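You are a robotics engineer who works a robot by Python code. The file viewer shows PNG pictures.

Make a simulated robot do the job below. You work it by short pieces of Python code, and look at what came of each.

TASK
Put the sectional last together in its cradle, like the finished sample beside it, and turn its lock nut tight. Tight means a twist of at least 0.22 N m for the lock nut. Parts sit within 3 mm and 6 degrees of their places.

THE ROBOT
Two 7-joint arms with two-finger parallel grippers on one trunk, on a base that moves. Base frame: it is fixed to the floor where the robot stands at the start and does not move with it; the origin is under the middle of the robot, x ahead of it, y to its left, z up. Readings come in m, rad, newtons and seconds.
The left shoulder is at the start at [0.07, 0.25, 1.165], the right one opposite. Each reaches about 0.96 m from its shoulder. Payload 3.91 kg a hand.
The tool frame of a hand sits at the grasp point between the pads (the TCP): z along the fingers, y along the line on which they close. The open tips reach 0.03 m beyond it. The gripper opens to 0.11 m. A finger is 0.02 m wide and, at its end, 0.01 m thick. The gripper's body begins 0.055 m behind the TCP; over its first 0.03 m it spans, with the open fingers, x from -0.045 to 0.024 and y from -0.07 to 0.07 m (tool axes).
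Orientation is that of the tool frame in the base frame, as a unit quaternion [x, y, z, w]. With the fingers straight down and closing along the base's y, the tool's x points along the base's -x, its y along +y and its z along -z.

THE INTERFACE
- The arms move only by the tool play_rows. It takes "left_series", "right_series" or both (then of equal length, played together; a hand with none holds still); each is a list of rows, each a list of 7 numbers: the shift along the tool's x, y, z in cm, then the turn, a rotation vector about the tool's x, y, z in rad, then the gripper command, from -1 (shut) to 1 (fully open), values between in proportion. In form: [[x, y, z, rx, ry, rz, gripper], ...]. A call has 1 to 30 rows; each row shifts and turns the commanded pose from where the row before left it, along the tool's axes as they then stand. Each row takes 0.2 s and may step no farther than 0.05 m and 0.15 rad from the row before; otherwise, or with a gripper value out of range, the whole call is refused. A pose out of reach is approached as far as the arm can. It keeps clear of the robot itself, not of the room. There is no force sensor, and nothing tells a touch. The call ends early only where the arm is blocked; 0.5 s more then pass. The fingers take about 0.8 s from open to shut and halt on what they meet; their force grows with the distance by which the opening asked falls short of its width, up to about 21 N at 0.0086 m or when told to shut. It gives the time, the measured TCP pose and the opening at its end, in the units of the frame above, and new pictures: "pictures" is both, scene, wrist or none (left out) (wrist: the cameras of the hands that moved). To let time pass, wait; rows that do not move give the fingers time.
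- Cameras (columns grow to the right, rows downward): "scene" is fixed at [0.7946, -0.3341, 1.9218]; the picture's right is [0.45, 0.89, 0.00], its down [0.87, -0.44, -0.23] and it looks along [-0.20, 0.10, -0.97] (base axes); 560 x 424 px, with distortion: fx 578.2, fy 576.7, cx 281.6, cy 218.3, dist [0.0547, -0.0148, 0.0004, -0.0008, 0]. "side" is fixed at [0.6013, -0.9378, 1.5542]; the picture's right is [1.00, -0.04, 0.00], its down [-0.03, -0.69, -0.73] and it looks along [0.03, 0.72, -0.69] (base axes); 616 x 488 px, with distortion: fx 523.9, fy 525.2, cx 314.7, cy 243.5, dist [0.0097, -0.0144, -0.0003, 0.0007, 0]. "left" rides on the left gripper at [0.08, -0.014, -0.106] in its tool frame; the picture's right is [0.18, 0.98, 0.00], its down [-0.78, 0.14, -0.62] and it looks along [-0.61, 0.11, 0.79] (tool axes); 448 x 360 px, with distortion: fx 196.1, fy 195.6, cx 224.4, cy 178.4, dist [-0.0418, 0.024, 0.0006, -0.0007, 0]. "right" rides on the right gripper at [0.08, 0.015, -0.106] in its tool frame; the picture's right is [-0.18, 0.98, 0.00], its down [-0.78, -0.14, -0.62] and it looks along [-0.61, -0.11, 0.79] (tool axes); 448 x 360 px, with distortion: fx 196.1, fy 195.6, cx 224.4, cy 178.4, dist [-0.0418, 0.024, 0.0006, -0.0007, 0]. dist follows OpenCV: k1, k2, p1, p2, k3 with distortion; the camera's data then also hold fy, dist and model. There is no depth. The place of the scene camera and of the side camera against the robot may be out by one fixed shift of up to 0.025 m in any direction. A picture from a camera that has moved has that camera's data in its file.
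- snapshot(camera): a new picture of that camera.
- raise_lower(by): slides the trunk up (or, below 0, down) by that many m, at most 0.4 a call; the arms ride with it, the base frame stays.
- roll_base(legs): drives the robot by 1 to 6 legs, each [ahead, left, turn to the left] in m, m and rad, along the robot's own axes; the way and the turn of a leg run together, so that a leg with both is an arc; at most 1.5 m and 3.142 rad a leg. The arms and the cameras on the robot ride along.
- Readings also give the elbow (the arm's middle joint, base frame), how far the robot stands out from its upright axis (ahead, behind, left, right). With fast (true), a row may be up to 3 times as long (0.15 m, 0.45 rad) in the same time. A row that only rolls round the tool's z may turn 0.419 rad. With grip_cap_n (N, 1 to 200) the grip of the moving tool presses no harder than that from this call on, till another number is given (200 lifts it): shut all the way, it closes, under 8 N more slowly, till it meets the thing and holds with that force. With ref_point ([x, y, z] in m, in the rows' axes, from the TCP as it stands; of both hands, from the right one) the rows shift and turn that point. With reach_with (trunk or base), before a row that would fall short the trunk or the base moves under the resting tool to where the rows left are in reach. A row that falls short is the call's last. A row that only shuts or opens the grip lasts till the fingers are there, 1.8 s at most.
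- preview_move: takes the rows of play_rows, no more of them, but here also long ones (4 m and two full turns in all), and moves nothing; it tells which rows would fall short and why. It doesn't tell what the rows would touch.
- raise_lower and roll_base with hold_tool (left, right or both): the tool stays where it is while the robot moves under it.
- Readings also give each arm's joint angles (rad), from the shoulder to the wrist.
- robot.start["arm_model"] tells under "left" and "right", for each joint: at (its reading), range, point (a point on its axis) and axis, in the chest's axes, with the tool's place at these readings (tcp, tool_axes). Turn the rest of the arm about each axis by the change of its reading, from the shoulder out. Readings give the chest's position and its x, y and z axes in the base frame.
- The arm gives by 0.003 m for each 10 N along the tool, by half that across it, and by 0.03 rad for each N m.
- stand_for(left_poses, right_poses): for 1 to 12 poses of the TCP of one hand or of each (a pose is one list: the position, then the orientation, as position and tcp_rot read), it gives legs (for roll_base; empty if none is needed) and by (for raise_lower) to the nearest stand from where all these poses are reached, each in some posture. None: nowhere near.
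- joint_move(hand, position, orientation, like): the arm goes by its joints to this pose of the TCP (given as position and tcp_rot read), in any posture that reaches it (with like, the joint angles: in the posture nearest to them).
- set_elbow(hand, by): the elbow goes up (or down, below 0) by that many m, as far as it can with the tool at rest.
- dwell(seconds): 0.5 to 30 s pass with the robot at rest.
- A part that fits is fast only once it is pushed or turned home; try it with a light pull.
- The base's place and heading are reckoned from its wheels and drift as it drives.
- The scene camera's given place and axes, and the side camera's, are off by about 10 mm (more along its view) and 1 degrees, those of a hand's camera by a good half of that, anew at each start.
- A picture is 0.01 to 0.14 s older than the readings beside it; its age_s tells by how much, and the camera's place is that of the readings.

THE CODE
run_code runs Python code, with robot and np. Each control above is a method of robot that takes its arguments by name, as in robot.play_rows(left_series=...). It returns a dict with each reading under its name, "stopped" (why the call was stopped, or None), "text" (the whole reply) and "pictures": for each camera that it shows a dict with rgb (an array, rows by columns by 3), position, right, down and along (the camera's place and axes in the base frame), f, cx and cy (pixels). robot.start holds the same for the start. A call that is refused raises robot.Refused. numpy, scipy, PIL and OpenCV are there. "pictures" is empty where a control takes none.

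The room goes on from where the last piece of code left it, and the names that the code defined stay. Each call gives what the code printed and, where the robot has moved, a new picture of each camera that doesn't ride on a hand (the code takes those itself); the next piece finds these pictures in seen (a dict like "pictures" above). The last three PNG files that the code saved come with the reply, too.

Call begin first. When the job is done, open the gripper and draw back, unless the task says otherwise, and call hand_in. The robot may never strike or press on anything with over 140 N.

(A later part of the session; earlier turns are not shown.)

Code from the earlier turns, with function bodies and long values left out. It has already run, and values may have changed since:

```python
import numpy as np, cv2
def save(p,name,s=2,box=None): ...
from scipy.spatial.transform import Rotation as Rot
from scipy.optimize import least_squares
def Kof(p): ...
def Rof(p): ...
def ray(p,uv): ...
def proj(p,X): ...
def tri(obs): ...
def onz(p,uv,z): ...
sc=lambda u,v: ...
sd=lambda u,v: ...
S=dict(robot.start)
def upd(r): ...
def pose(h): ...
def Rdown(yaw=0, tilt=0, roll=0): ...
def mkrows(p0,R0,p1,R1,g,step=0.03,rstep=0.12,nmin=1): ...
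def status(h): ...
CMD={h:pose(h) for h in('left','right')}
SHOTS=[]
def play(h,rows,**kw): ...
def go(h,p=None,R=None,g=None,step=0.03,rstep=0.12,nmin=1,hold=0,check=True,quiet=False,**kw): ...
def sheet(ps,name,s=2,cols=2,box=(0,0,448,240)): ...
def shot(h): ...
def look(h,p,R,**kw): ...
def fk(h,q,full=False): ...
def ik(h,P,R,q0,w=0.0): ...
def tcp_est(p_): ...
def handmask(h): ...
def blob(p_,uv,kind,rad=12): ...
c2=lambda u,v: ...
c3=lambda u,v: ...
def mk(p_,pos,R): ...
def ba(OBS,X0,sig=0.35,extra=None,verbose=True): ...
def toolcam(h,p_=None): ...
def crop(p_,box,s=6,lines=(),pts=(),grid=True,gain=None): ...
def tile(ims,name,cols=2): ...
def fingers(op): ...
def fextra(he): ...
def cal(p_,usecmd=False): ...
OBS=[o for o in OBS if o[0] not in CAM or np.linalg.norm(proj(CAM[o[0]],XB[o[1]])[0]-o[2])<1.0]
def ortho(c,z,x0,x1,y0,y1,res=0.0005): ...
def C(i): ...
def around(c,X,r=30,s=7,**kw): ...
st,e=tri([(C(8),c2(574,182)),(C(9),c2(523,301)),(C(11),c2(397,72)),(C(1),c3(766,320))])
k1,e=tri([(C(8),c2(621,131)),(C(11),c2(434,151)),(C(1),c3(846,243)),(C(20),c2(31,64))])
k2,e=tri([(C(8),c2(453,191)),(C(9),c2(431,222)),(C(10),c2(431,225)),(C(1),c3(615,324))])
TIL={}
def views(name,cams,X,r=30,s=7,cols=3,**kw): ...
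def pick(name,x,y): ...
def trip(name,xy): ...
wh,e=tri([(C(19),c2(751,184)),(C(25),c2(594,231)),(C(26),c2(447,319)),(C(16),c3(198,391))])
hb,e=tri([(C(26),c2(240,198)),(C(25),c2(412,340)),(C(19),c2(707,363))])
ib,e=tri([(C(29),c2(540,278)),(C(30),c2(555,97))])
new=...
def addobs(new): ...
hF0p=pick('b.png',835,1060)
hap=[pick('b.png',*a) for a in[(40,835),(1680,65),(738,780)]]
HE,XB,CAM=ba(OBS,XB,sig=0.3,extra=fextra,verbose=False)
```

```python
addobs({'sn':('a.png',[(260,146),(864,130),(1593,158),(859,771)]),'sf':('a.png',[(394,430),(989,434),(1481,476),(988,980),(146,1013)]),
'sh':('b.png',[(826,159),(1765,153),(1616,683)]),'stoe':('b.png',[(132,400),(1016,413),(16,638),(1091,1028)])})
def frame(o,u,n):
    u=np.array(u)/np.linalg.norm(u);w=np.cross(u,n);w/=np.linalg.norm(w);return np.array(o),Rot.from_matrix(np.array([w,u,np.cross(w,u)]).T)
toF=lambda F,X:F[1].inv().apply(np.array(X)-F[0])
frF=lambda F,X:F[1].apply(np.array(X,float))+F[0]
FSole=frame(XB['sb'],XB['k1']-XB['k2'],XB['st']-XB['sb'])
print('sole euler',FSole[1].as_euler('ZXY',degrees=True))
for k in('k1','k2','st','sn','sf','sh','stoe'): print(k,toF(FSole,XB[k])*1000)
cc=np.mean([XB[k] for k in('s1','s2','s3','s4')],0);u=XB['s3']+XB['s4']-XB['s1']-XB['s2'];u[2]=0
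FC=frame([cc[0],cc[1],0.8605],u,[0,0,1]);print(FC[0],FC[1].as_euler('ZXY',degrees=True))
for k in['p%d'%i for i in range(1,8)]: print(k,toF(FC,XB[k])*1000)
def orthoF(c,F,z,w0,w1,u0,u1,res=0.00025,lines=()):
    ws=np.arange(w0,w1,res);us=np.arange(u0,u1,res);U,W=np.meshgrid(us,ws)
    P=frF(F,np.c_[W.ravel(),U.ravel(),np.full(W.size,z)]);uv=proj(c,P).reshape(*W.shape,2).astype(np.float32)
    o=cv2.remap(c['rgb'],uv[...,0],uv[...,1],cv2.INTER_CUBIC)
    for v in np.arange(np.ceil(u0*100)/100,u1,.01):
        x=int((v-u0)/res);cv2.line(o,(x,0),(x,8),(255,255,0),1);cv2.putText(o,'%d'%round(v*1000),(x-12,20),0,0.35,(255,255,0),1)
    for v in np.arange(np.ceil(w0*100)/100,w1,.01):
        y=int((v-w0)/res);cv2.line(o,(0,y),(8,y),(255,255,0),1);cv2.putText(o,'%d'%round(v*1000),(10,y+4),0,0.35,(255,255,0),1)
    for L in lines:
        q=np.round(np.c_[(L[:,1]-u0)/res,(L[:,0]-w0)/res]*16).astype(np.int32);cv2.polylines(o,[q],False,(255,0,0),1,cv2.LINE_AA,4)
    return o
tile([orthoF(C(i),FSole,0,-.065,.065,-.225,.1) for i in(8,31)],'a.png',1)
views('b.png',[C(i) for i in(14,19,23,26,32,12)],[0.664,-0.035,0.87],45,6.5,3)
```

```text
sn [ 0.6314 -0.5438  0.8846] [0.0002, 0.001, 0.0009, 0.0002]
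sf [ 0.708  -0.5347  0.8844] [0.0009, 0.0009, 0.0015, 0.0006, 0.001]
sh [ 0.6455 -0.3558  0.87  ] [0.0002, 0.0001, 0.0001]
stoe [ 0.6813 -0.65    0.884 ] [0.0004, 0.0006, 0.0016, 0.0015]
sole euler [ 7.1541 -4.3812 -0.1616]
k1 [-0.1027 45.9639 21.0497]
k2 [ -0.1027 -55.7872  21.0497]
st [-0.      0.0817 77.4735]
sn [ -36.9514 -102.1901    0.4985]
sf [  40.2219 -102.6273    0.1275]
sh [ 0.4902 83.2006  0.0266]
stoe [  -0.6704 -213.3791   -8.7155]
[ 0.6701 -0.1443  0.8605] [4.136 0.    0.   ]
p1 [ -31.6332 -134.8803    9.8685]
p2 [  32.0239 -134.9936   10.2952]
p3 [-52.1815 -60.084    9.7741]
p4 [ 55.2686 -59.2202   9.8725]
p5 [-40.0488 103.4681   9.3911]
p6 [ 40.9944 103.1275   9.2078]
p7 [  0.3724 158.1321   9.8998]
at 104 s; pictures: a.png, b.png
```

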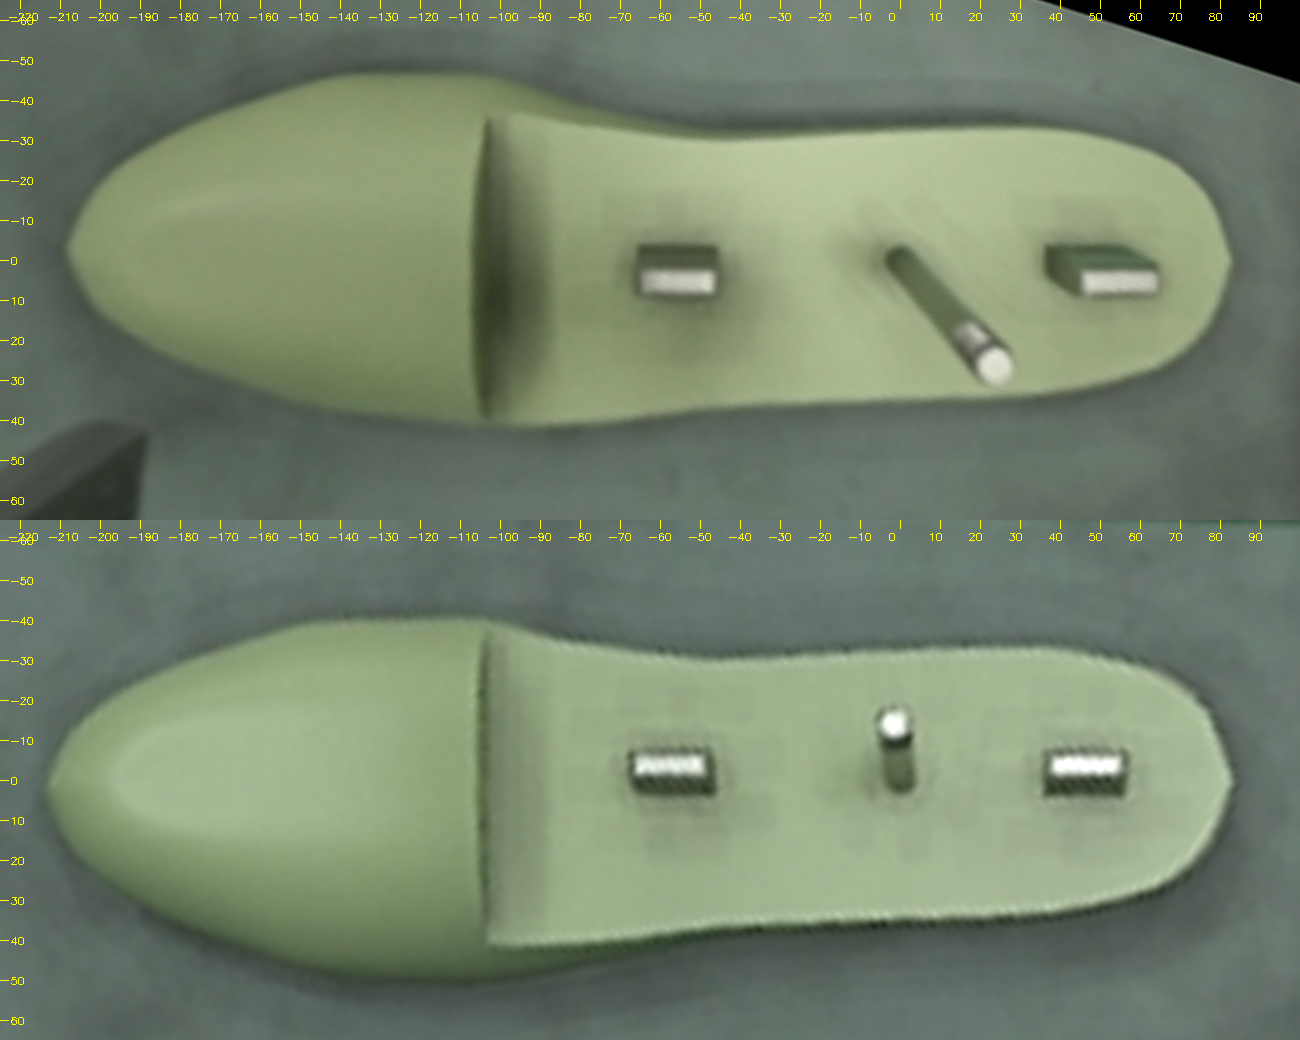

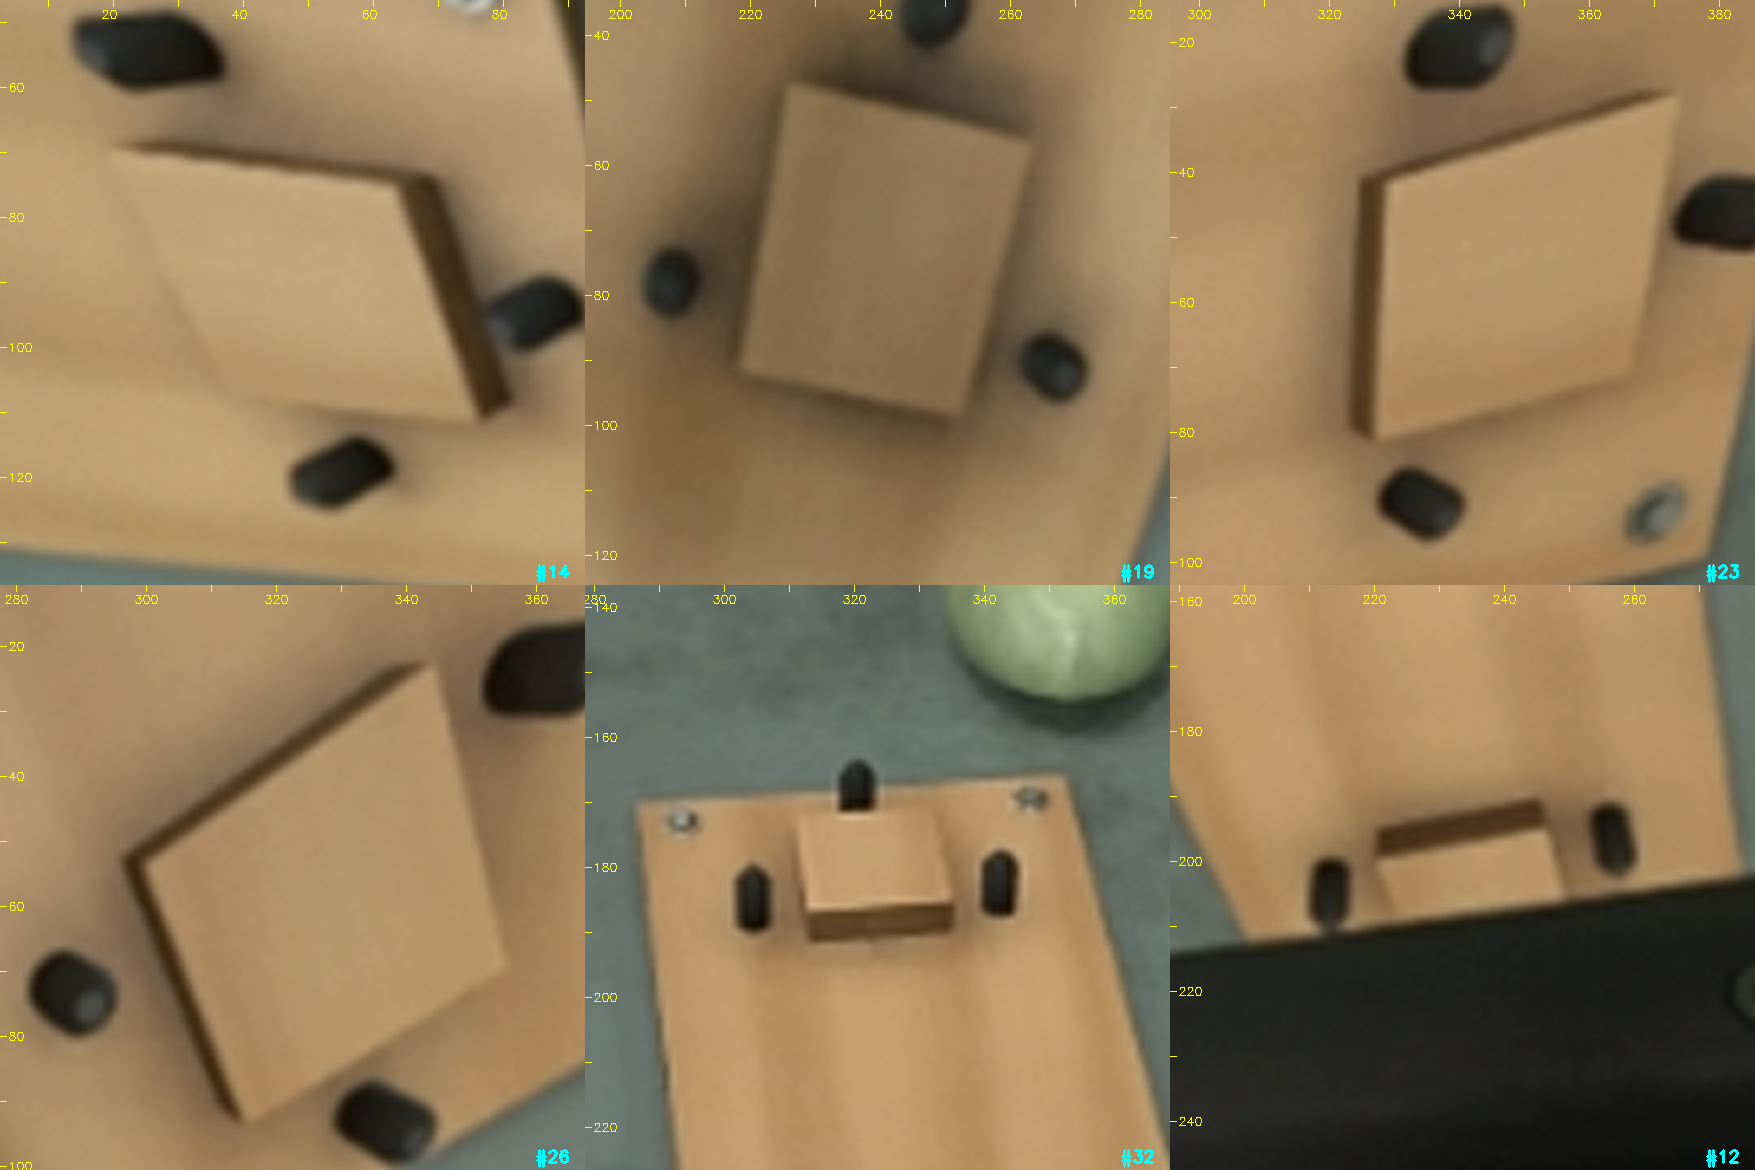

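```python
for k,xy in {'r1':[(112,147),(741,371),(1386,182),(435,664),(808,908)],'r2':[(961,418),(1376,440),(143,864),(953,902)],'r3':[(482,421),(1030,143),(245,1123)],'r4':[(398,186),(789,84),(1678,94),(508,966)]}.items():
    X,e=trip('b.png',xy);print(k,toF(FC,X)*1000,e)
print('wall',onz(C(32),(407,92),.851),onz(C(32),(596,486),.851),onz(C(29),c2(700,316),.851),onz(C(25),c2(850,280),.851))
print(S['right_elbow'])
go('right',[0.66,-0.42,1.06],Rdown(60))
r=upd(robot.set_elbow(hand='right',by=0.1));print(r['stopped'],S['right_elbow']);status('right')
def gpose(F,X,yaw,tilt=0): return frF(F,X),F[1]*Rdown(yaw,tilt)
go('right',*gpose(FSole,[0.003,-0.070,0.11],90),hold=3);a=shot('right');print(S['right_elbow'])
sheet([a],'a.png',3,1)
```

```text
r1 [-23.47    90.686   13.9456] [0.0006, 0.0007, 0.0007, 0.0005, 0.0005]
r2 [23.8263 90.3237 13.6589] [0.0005, 0.0005, 0.0002, 0.0004]
r3 [ 23.7477 141.4973  13.3391] [0.0003, 0.0004, 0.0001]
r4 [-23.4567 141.7015  13.5539] [0.0005, 0.0005, 0.0005, 0.0005]
wall [0.9129 0.3862 0.851 ] [ 0.9884 -0.672   0.851 ] [ 0.9438 -0.1758  0.851 ] [0.9219 0.2214 0.851 ]
[0.5239, -0.5166, 1.1681]
right p [ 0.6587 -0.419   1.0597] err mm [-1.3  1.  -0.3] rot err deg [ 0.11 -0.2  -0.16] open 0.1101 q [1.227, 1.148, -1.192, 1.939, 1.461, -1.674, -0.288] t 108.4
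None [0.3793, -0.6552, 1.3173]
right p [ 0.6586 -0.4198  1.0594] err mm [-1.4  0.2 -0.6] rot err deg [ 0.06 -0.1  -0.16] open 0.1101 q [1.897, 1.14, -2.012, 1.937, 1.644, -1.386, -0.283] t 110.2
right p [ 0.6642 -0.4974  0.9908] err mm [-1.5  1.3 -0.6] rot err deg [-0.01 -0.06 -0.1 ] open 0.1101 q [1.81, 1.206, -2.089, 1.838, 1.503, -1.297, -1.065] t 112.1
[0.3563, -0.6673, 1.2917]
at 112 s; pictures: scene, side, a.png
```

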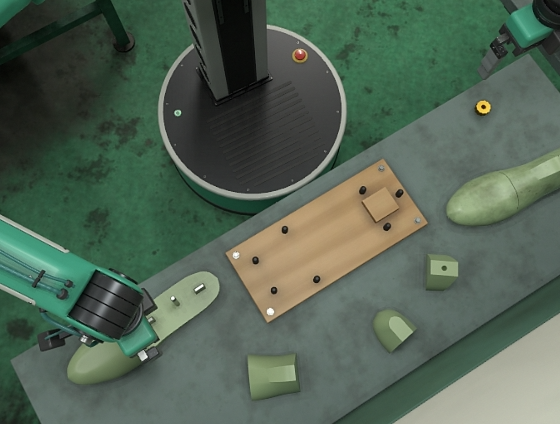

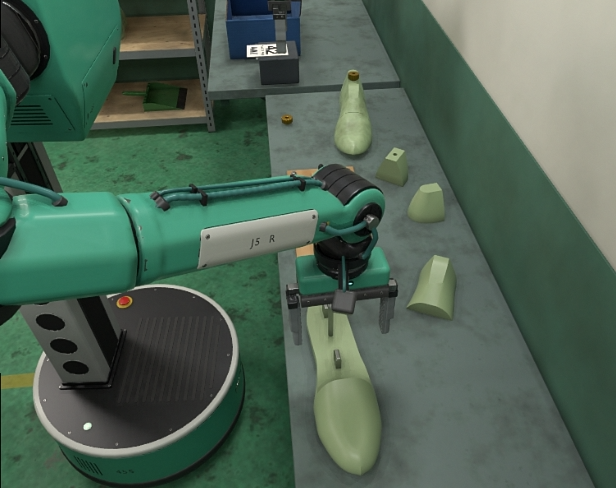

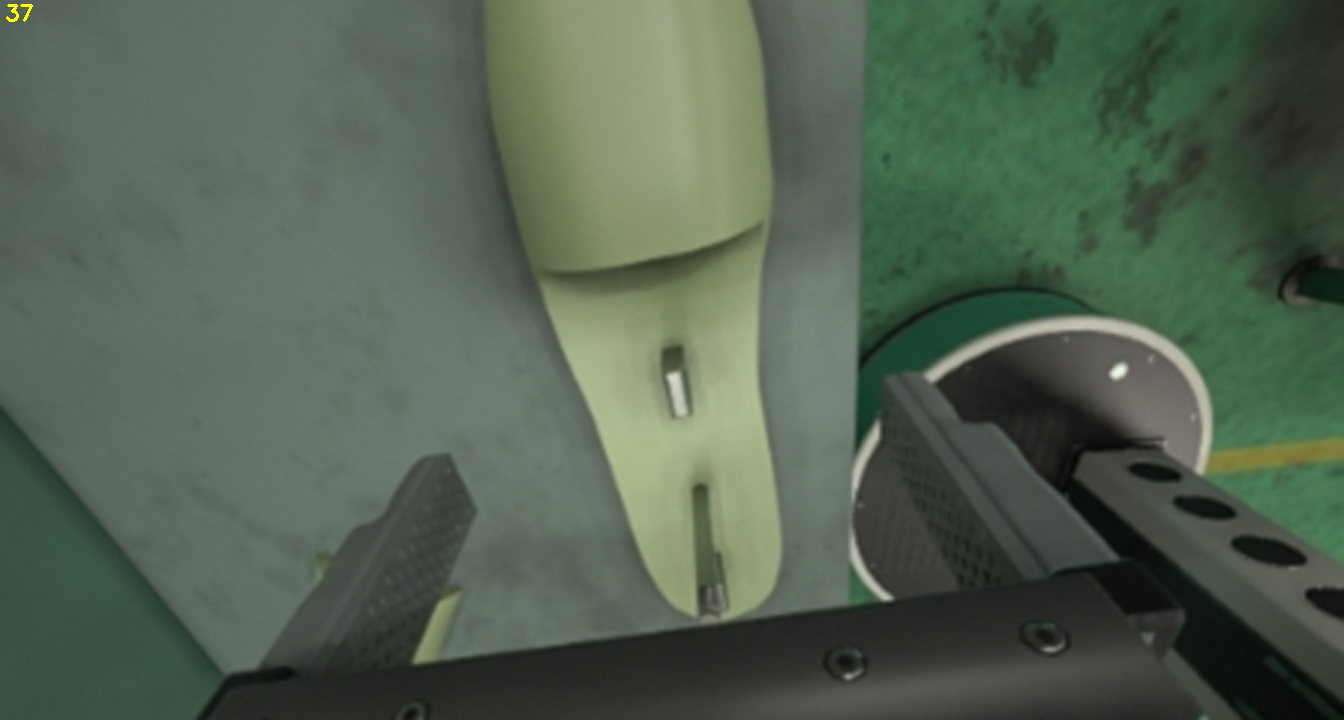

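```python
def box(cu,hw,hl,z): return np.array([[-hw,cu-hl,z],[hw,cu-hl,z],[hw,cu+hl,z],[-hw,cu+hl,z],[-hw,cu-hl,z]])
def circ(r,z,cw=0,cu=0): t=np.linspace(0,2*np.pi,33);return np.c_[cw+r*np.cos(t),cu+r*np.sin(t),np.full(33,z)]
SOLE=[box(-.0558,.0025,.0085,.021),box(-.0558,.004,.010,0),box(.046,.0025,.0085,.021),box(.046,.004,.010,0),circ(.004,0),circ(.004,.0775),np.array([[-.037,-.1024,0],[.0402,-.1024,0]]),np.array([[-.005,.081,0],[0,.0832,0],[.005,.081,0]])]
L=lambda F,M:[frF(F,m) for m in M]
def rebias(h,ps):
    e=np.mean([tcp_est(p_)[0]-p_['cmd'][0] for p_ in ps],0);CMD[h]=(CMD[h][0]+e,CMD[h][1]);print('rebias mm',e*1000)
b=look('right',*gpose(FSole,[0.003,-0.070,0.05],90))
rebias('right',[a,b,SHOTS[33]])
c=look('right',*gpose(FSole,[0.003,-0.070,0.005],90),step=0.015)
tile([crop(cal(p_),(110,30,350,215),4,L(FSole,SOLE)) for p_ in(b,c)],'a.png')
```

```text
right p [ 0.6639 -0.5028  0.929 ] err mm [-2.5  0.5 -2.6] rot err deg [-0.01 -0.06 -0.1 ] open 0.1101 q [1.745, 1.168, -2.169, 1.787, 1.466, -1.159, -1.056] t 113.4
rebias mm [-1.8239  1.2824 -0.9939]
right p [ 0.668  -0.5077  0.8871] err mm [ 1.  -1.   0.4] rot err deg [-0.01 -0.06 -0.1 ] open 0.1101 q [1.667, 1.136, -2.173, 1.73, 1.445, -1.086, -1.061] t 114.7
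at 115 s; pictures: scene, side, a.png
```

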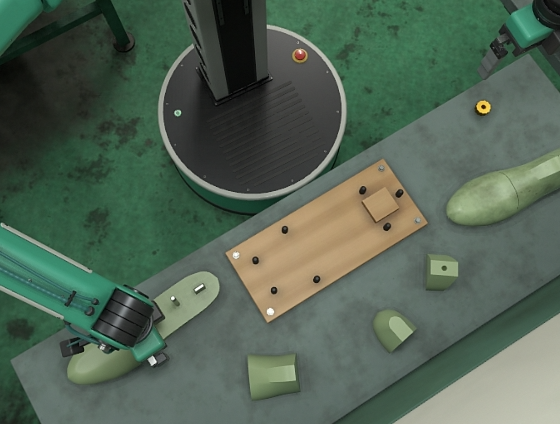

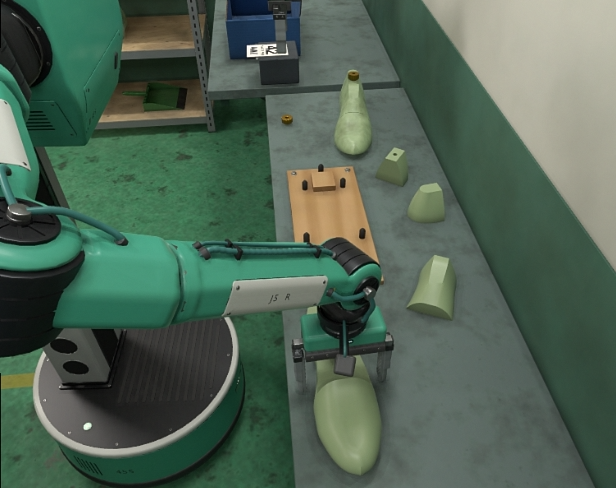

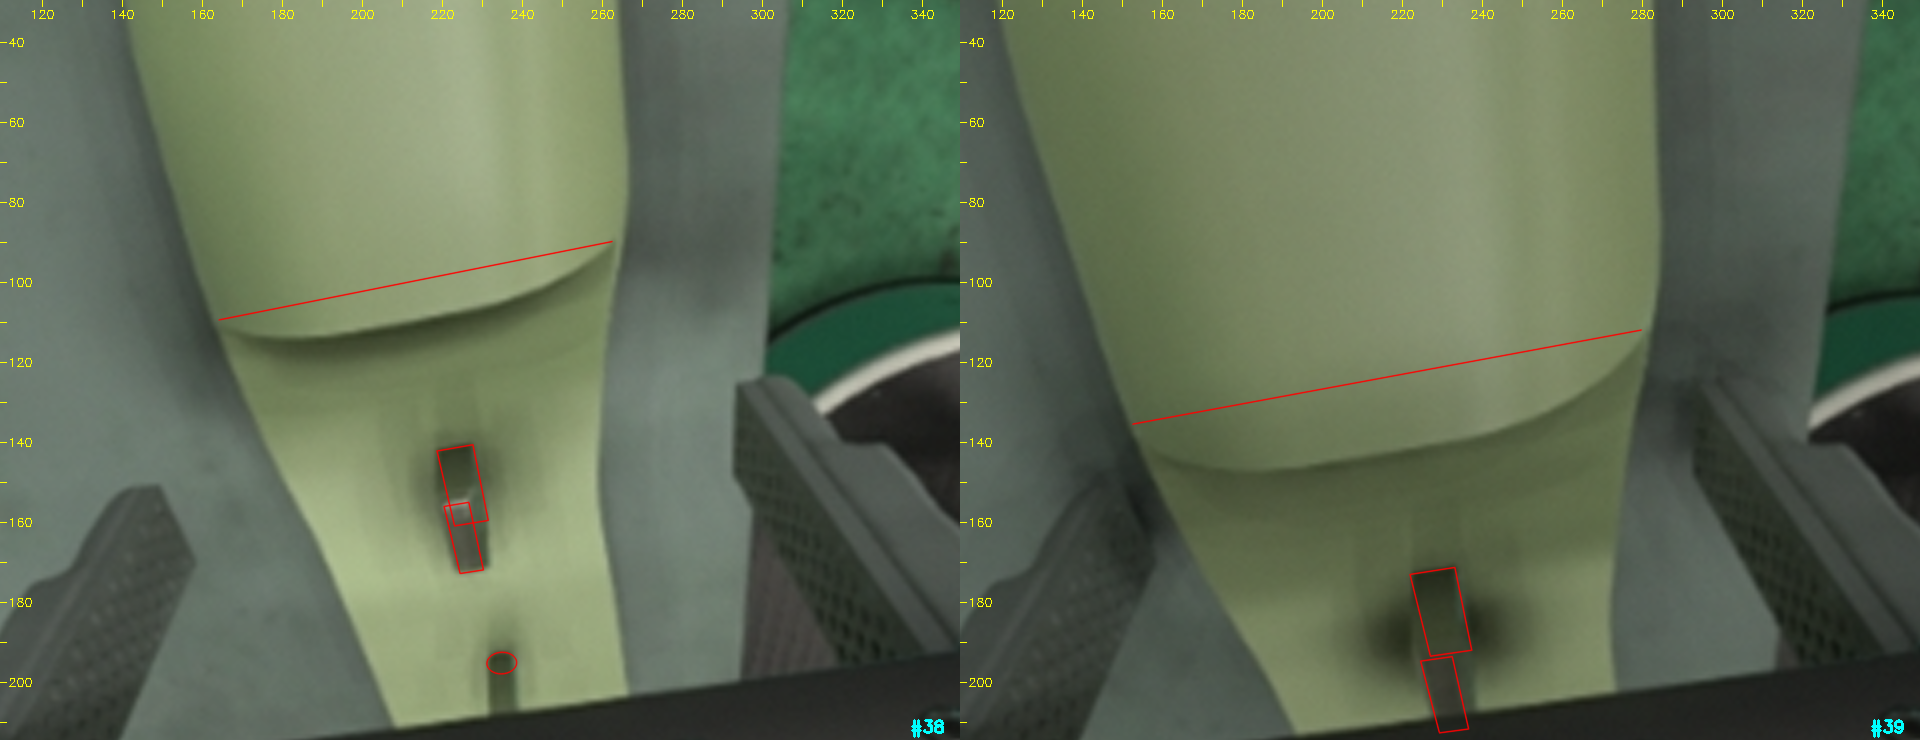

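```python
def comp(A,B): return A[0]+A[1].apply(B[0]),A[1]*B[1]
def inv(A): return -A[1].inv().apply(A[0]),A[1].inv()
HELD=comp(inv(CMD['right']),FSole)   # sole in tool frame
go('right',g=0.6,hold=1);go('right',g=-1,hold=2);d=shot('right')
e=look('right',CMD['right'][0]+[0,0,0.02],None,step=0.007)
tile([crop(toolcam('right',p_),(110,30,350,215),4,L(HELD,SOLE)) for p_ in(d,e)],'a.png')
```

```text
right p [ 0.6678 -0.5073  0.8872] err mm [ 0.8 -0.6  0.5] rot err deg [-0.01 -0.06 -0.1 ] open 0.0879 q [1.667, 1.136, -2.173, 1.731, 1.447, -1.087, -1.059] t 115.5
right p [ 0.6671 -0.5076  0.8878] err mm [ 0.1 -0.9  1.1] rot err deg [ 0.07  0.03 -0.1 ] open 0.0823 q [1.667, 1.134, -2.173, 1.73, 1.449, -1.087, -1.061] t 116.5
right p [ 0.6673 -0.5079  0.9071] err mm [ 0.3 -1.2  0.4] rot err deg [ 0.3   0.12 -0.18] open 0.0823 q [1.721, 1.148, -2.192, 1.752, 1.47, -1.115, -1.068] t 117.8
at 118 s; pictures: scene, side, a.png
```

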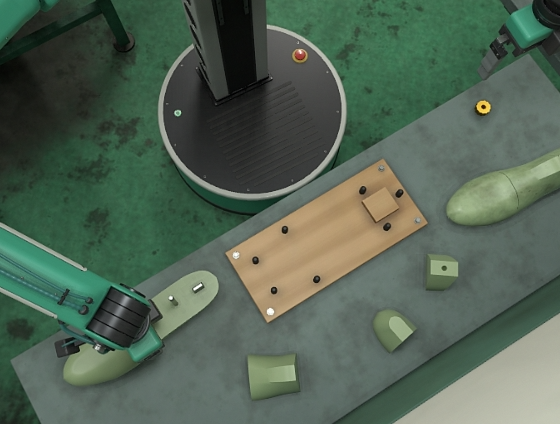

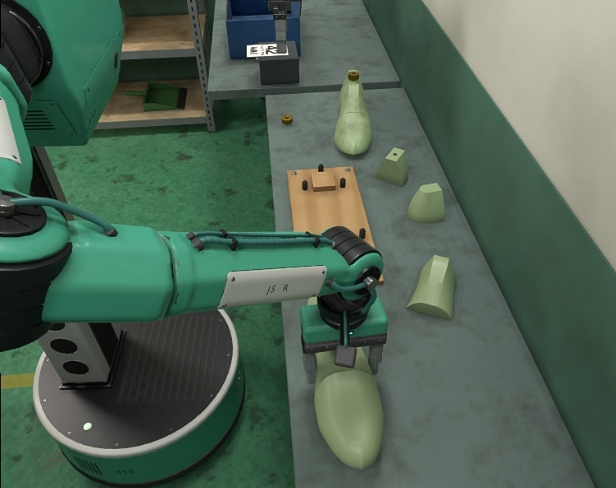

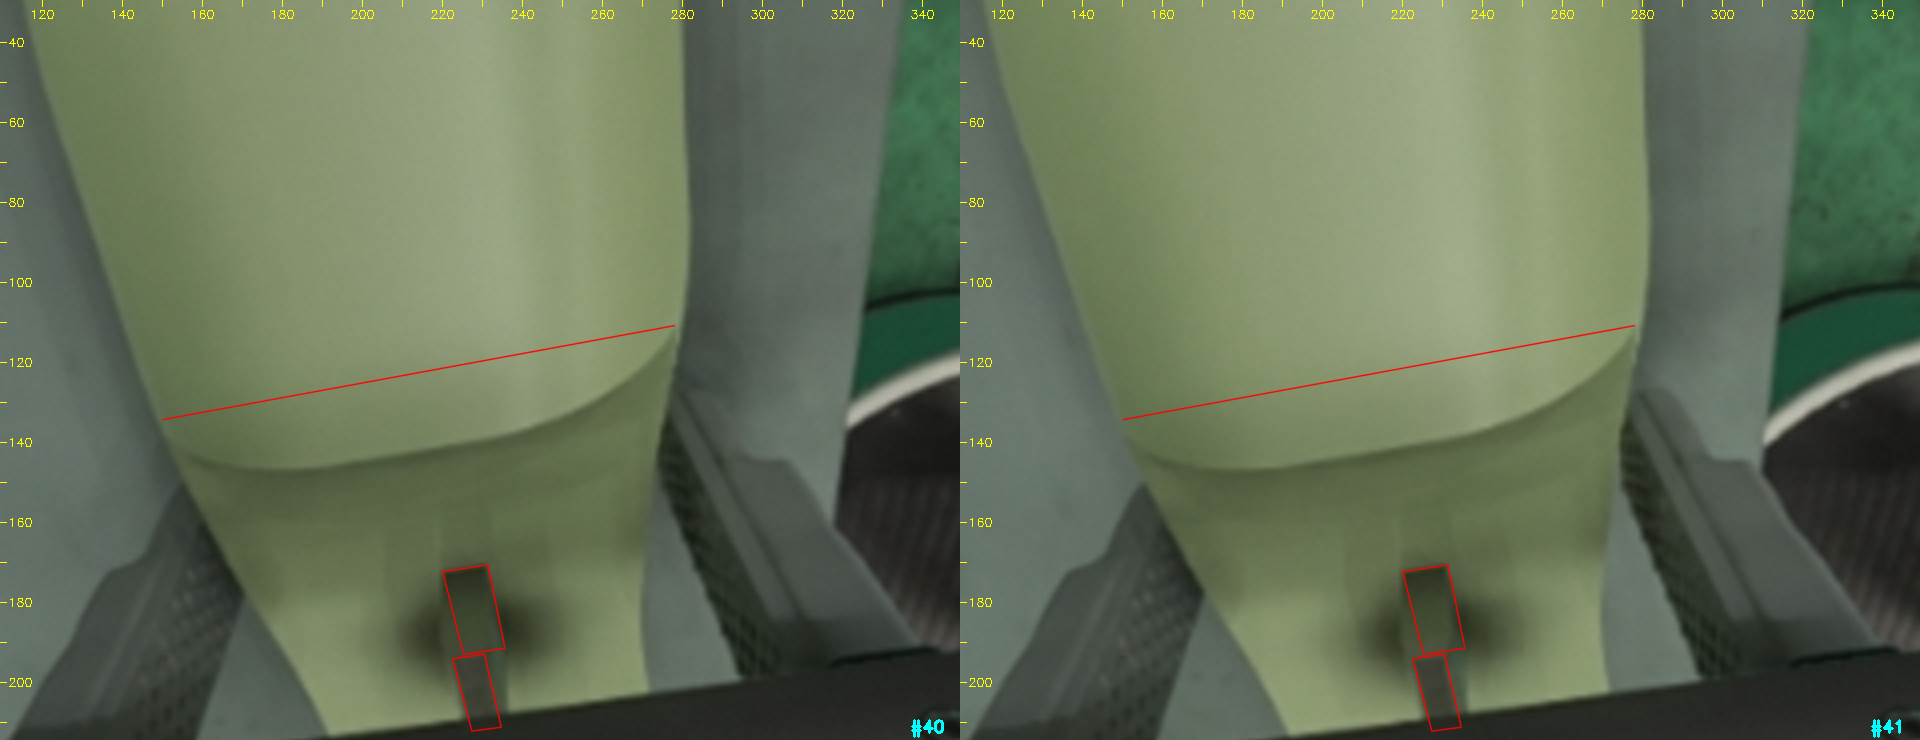

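```python
go('right',CMD['right'][0]+[0,0,0.06],None,step=0.015)
def place(F,held,d=(0,0,0)): return comp((frF(F,d),F[1]),inv(held))
FT=(frF(FC,[0,0.0673,0.0338]),FC[1])
go('right',*place(FT,HELD,[0,0,0.07]),step=0.02,rstep=0.05)
a=look('right',*place(FT,HELD,[0,0,0.028]),step=0.012)
go('left',[0.69,0.12,1.06],Rdown(0))
b=look('left',[0.69,0.055,1.03],Rdown(0))
Fh=(frF(FT,[0,0,0.028]),FT[1])
tile([crop(cal(b),(20,10,260,195),4,L(Fh,SOLE)),crop(toolcam('right',a),(110,30,350,215),4,L(HELD,SOLE))],'a.png')
```

```text
right p [ 0.6679 -0.5063  0.9667] err mm [0.9 0.4 0. ] rot err deg [ 0.3   0.12 -0.18] open 0.0823 q [1.772, 1.203, -2.093, 1.799, 1.494, -1.258, -1.089] t 119.1
right p [ 0.6761 -0.147   0.9691] err mm [ 2.8 -0.2 -0.2] rot err deg [0.23 0.25 0.16] open 0.0823 q [1.642, 0.51, -1.93, 1.817, 1.553, -1.237, -0.347] t 123.5
right p [ 0.6757 -0.1477  0.9285] err mm [ 2.4 -0.9  1.2] rot err deg [ 0.01 -0.16 -0.41] open 0.0823 q [1.583, 0.492, -1.97, 1.787, 1.487, -1.183, -0.326] t 125.1
left p [0.6888 0.1204 1.0602] err mm [-1.2  0.4  0.2] rot err deg [-0.11  0.23 -0.34] open 0.11 q [1.391, 0.714, -1.372, 1.873, 1.464, -1.686, 1.134] t 126.9
left p [0.6886 0.0562 1.0297] err mm [-1.4  1.2 -0.3] rot err deg [-0.11  0.23 -0.34] open 0.11 q [1.361, 0.564, -1.415, 1.813, 1.408, -1.651, 1.225] t 128.2
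at 128 s; pictures: scene, side, a.png
```

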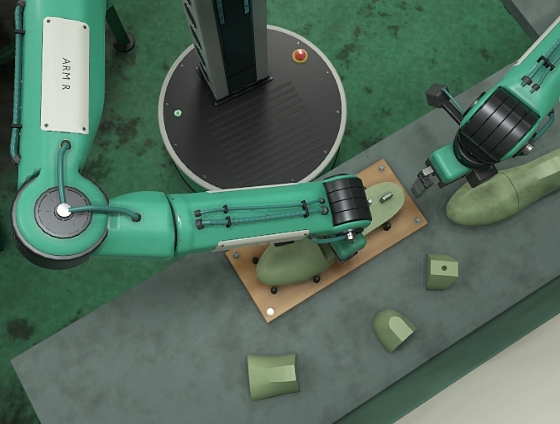

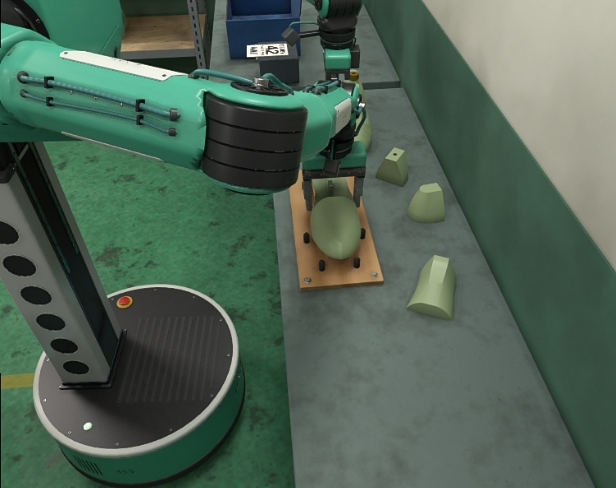

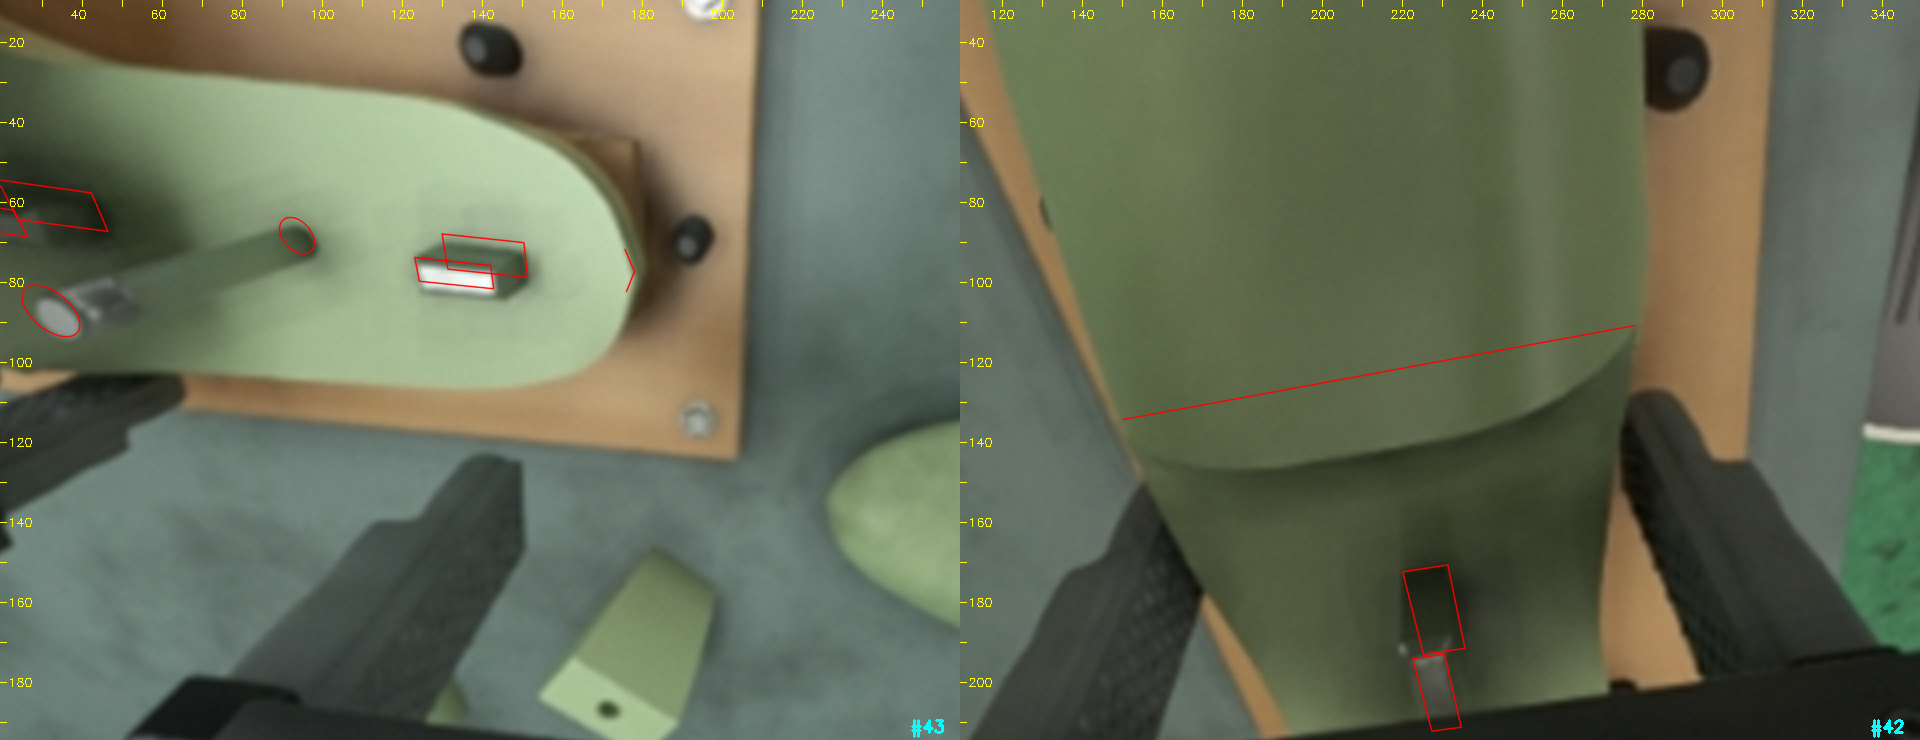

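```python
CRK=['p%d'%i for i in range(1,8)]+['s1','s2','s3','s4']
def fixcam(p_,extra=(),keys=CRK,verbose=True,rad=3):
    c=cal(p_);P,R=c['T'];t,Rc=HE[p_['hand']];ob=list(extra)
    for k in keys:
        Xc=(XB[k]-c['position'])@Rof(c)
        if Xc[2]<0.03 or np.hypot(Xc[0],Xc[1])/Xc[2]>1.5: continue
        uv=blob(c,proj(c,XB[k])[0],'peg' if k[0]=='p' else 'screw',rad)
        if uv is not None: ob.append((k,XB[k],uv))
    def cam(d):
        R2=Rot.from_rotvec(d[3:])*R;q=mk(p_,P+d[:3]+R2.apply(t),R2*Rc);q['T']=(P+d[:3],R2);return q
    if not ob: print('no marks');return c
    X=np.array([o[1] for o in ob]);U=np.array([o[2] for o in ob])
    s=least_squares(lambda d:np.r_[((proj(cam(d),X)-U)/0.25).ravel(),d/([.0007]*3+[.001]*3)],np.zeros(6),loss='soft_l1',x_scale=.001)
    q=cam(s.x)
    if verbose: print('#',p_['id'],'d',np.round(s.x*1000,1),{o[0]:np.round(e,1).tolist() for o,e in zip(ob,proj(q,X)-U)},'true-cmd mm',np.round((q['T'][0]-p_['cmd'][0])*1000,1))
    CAM[p_['id']]=q;return q
def onF(c,uv,F,z):
    o,d=ray(c,uv);o=toF(F,o);d=F[1].inv().apply(d);return o+d*(z-o[2])/d[2]
cb=fixcam(b)
f4=lambda x,y,x0,y0,s:np.array([x0+(x+.5)/s-.5,y0+(y+.5)/s-.5])
print('k1',onF(cb,f4(457,281,20,10,4),Fh,.021)*1000,'st',onF(cb,f4(58,317,20,10,4),Fh,.0775)*1000)
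tile([crop(cb,(20,45,200,120),9,L(Fh,SOLE))],'a.png',1)
```

```text
# 43 d [ 0.4 -0.2  0.  -0.1 -0.   0.3] {'p5': [-0.2, 0.1], 's3': [0.1, -0.1]} true-cmd mm [-0.7  0.5  0. ]
k1 [ 2.0835 46.0811 21.    ] st [ 1.2448  0.4009 77.5   ]
at 128 s; pictures: a.png
```

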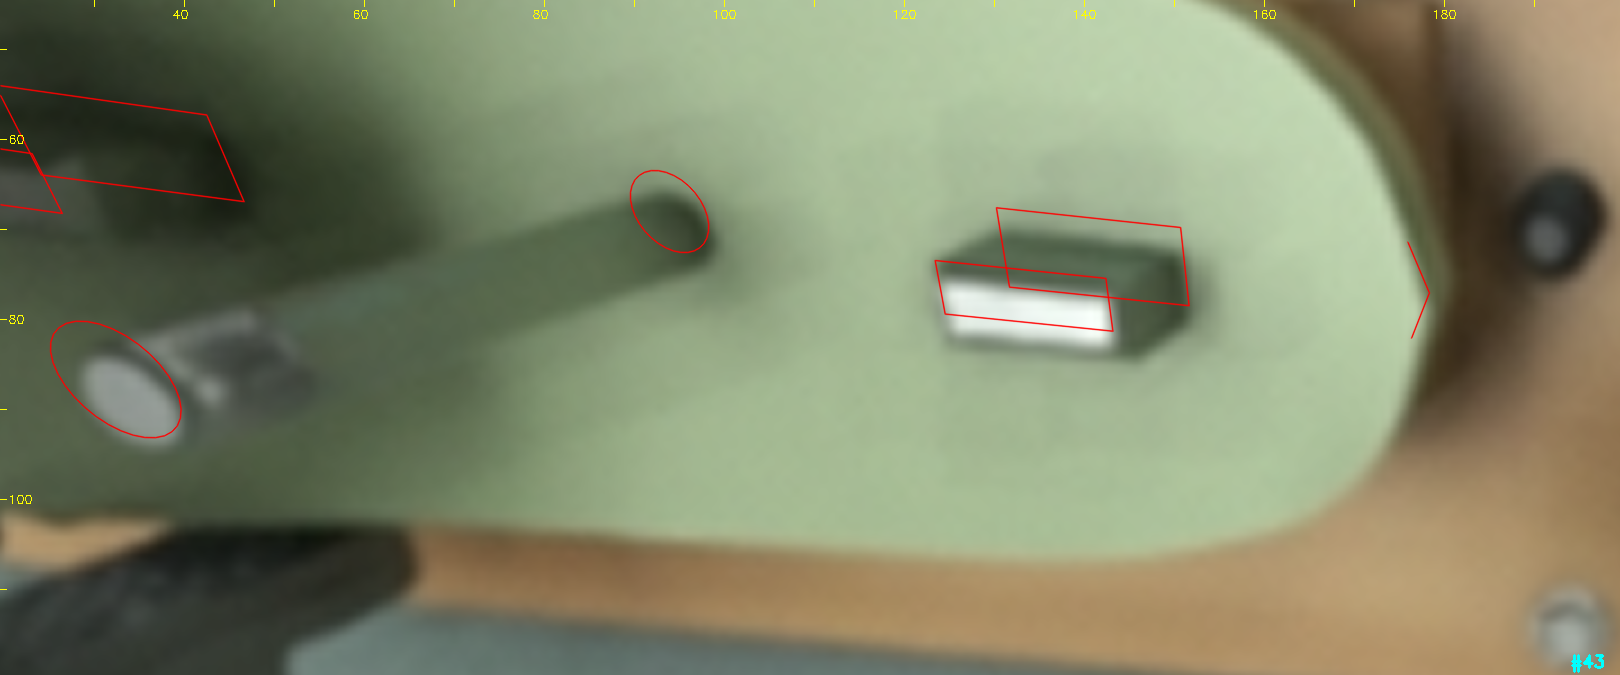

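```python
CMD['right']=(CMD['right'][0]+FC[1].apply([0.0018,0.0003,0]),CMD['right'][1])
go('right',*place(FT,HELD,[0,0,0.028]),hold=1)
a=look('right',*place(FT,HELD,[0,0,0.008]),step=0.004);b=shot('left');s1=shot('side')
Fh=(frF(FT,[0,0,0.008]),FT[1]);cb=fixcam(b)
def fixed(p_,name):
    ref=CAM[31 if name=='scene' else 32];q=dict(ref);q['rgb']=p_['rgb'];q['id']=name;return q
tile([crop(cb,(20,10,260,130),4,L(Fh,SOLE)),crop(toolcam('right',a),(110,20,350,215),4,L(HELD,SOLE)),crop(fixed(s1,'side'),(280,190,400,290),6)],'a.png')
```

```text
right p [ 0.674  -0.1489  0.9282] err mm [ 0.7 -2.1  0.9] rot err deg [ 0.01 -0.16 -0.41] open 0.0823 q [1.583, 0.494, -1.97, 1.792, 1.484, -1.182, -0.321] t 128.9
right p [ 0.6739 -0.1498  0.9078] err mm [ 0.6 -3.   0.5] rot err deg [ 0.01 -0.16 -0.41] open 0.0823 q [1.55, 0.485, -1.983, 1.773, 1.454, -1.161, -0.319] t 130.8
# 45 d [ 0.3  0.   0.1 -0.  -0.1  0. ] {'s3': [-0.0, 0.0]} true-cmd mm [-0.7  0.6  0. ]
at 131 s; pictures: scene, side, a.png
```

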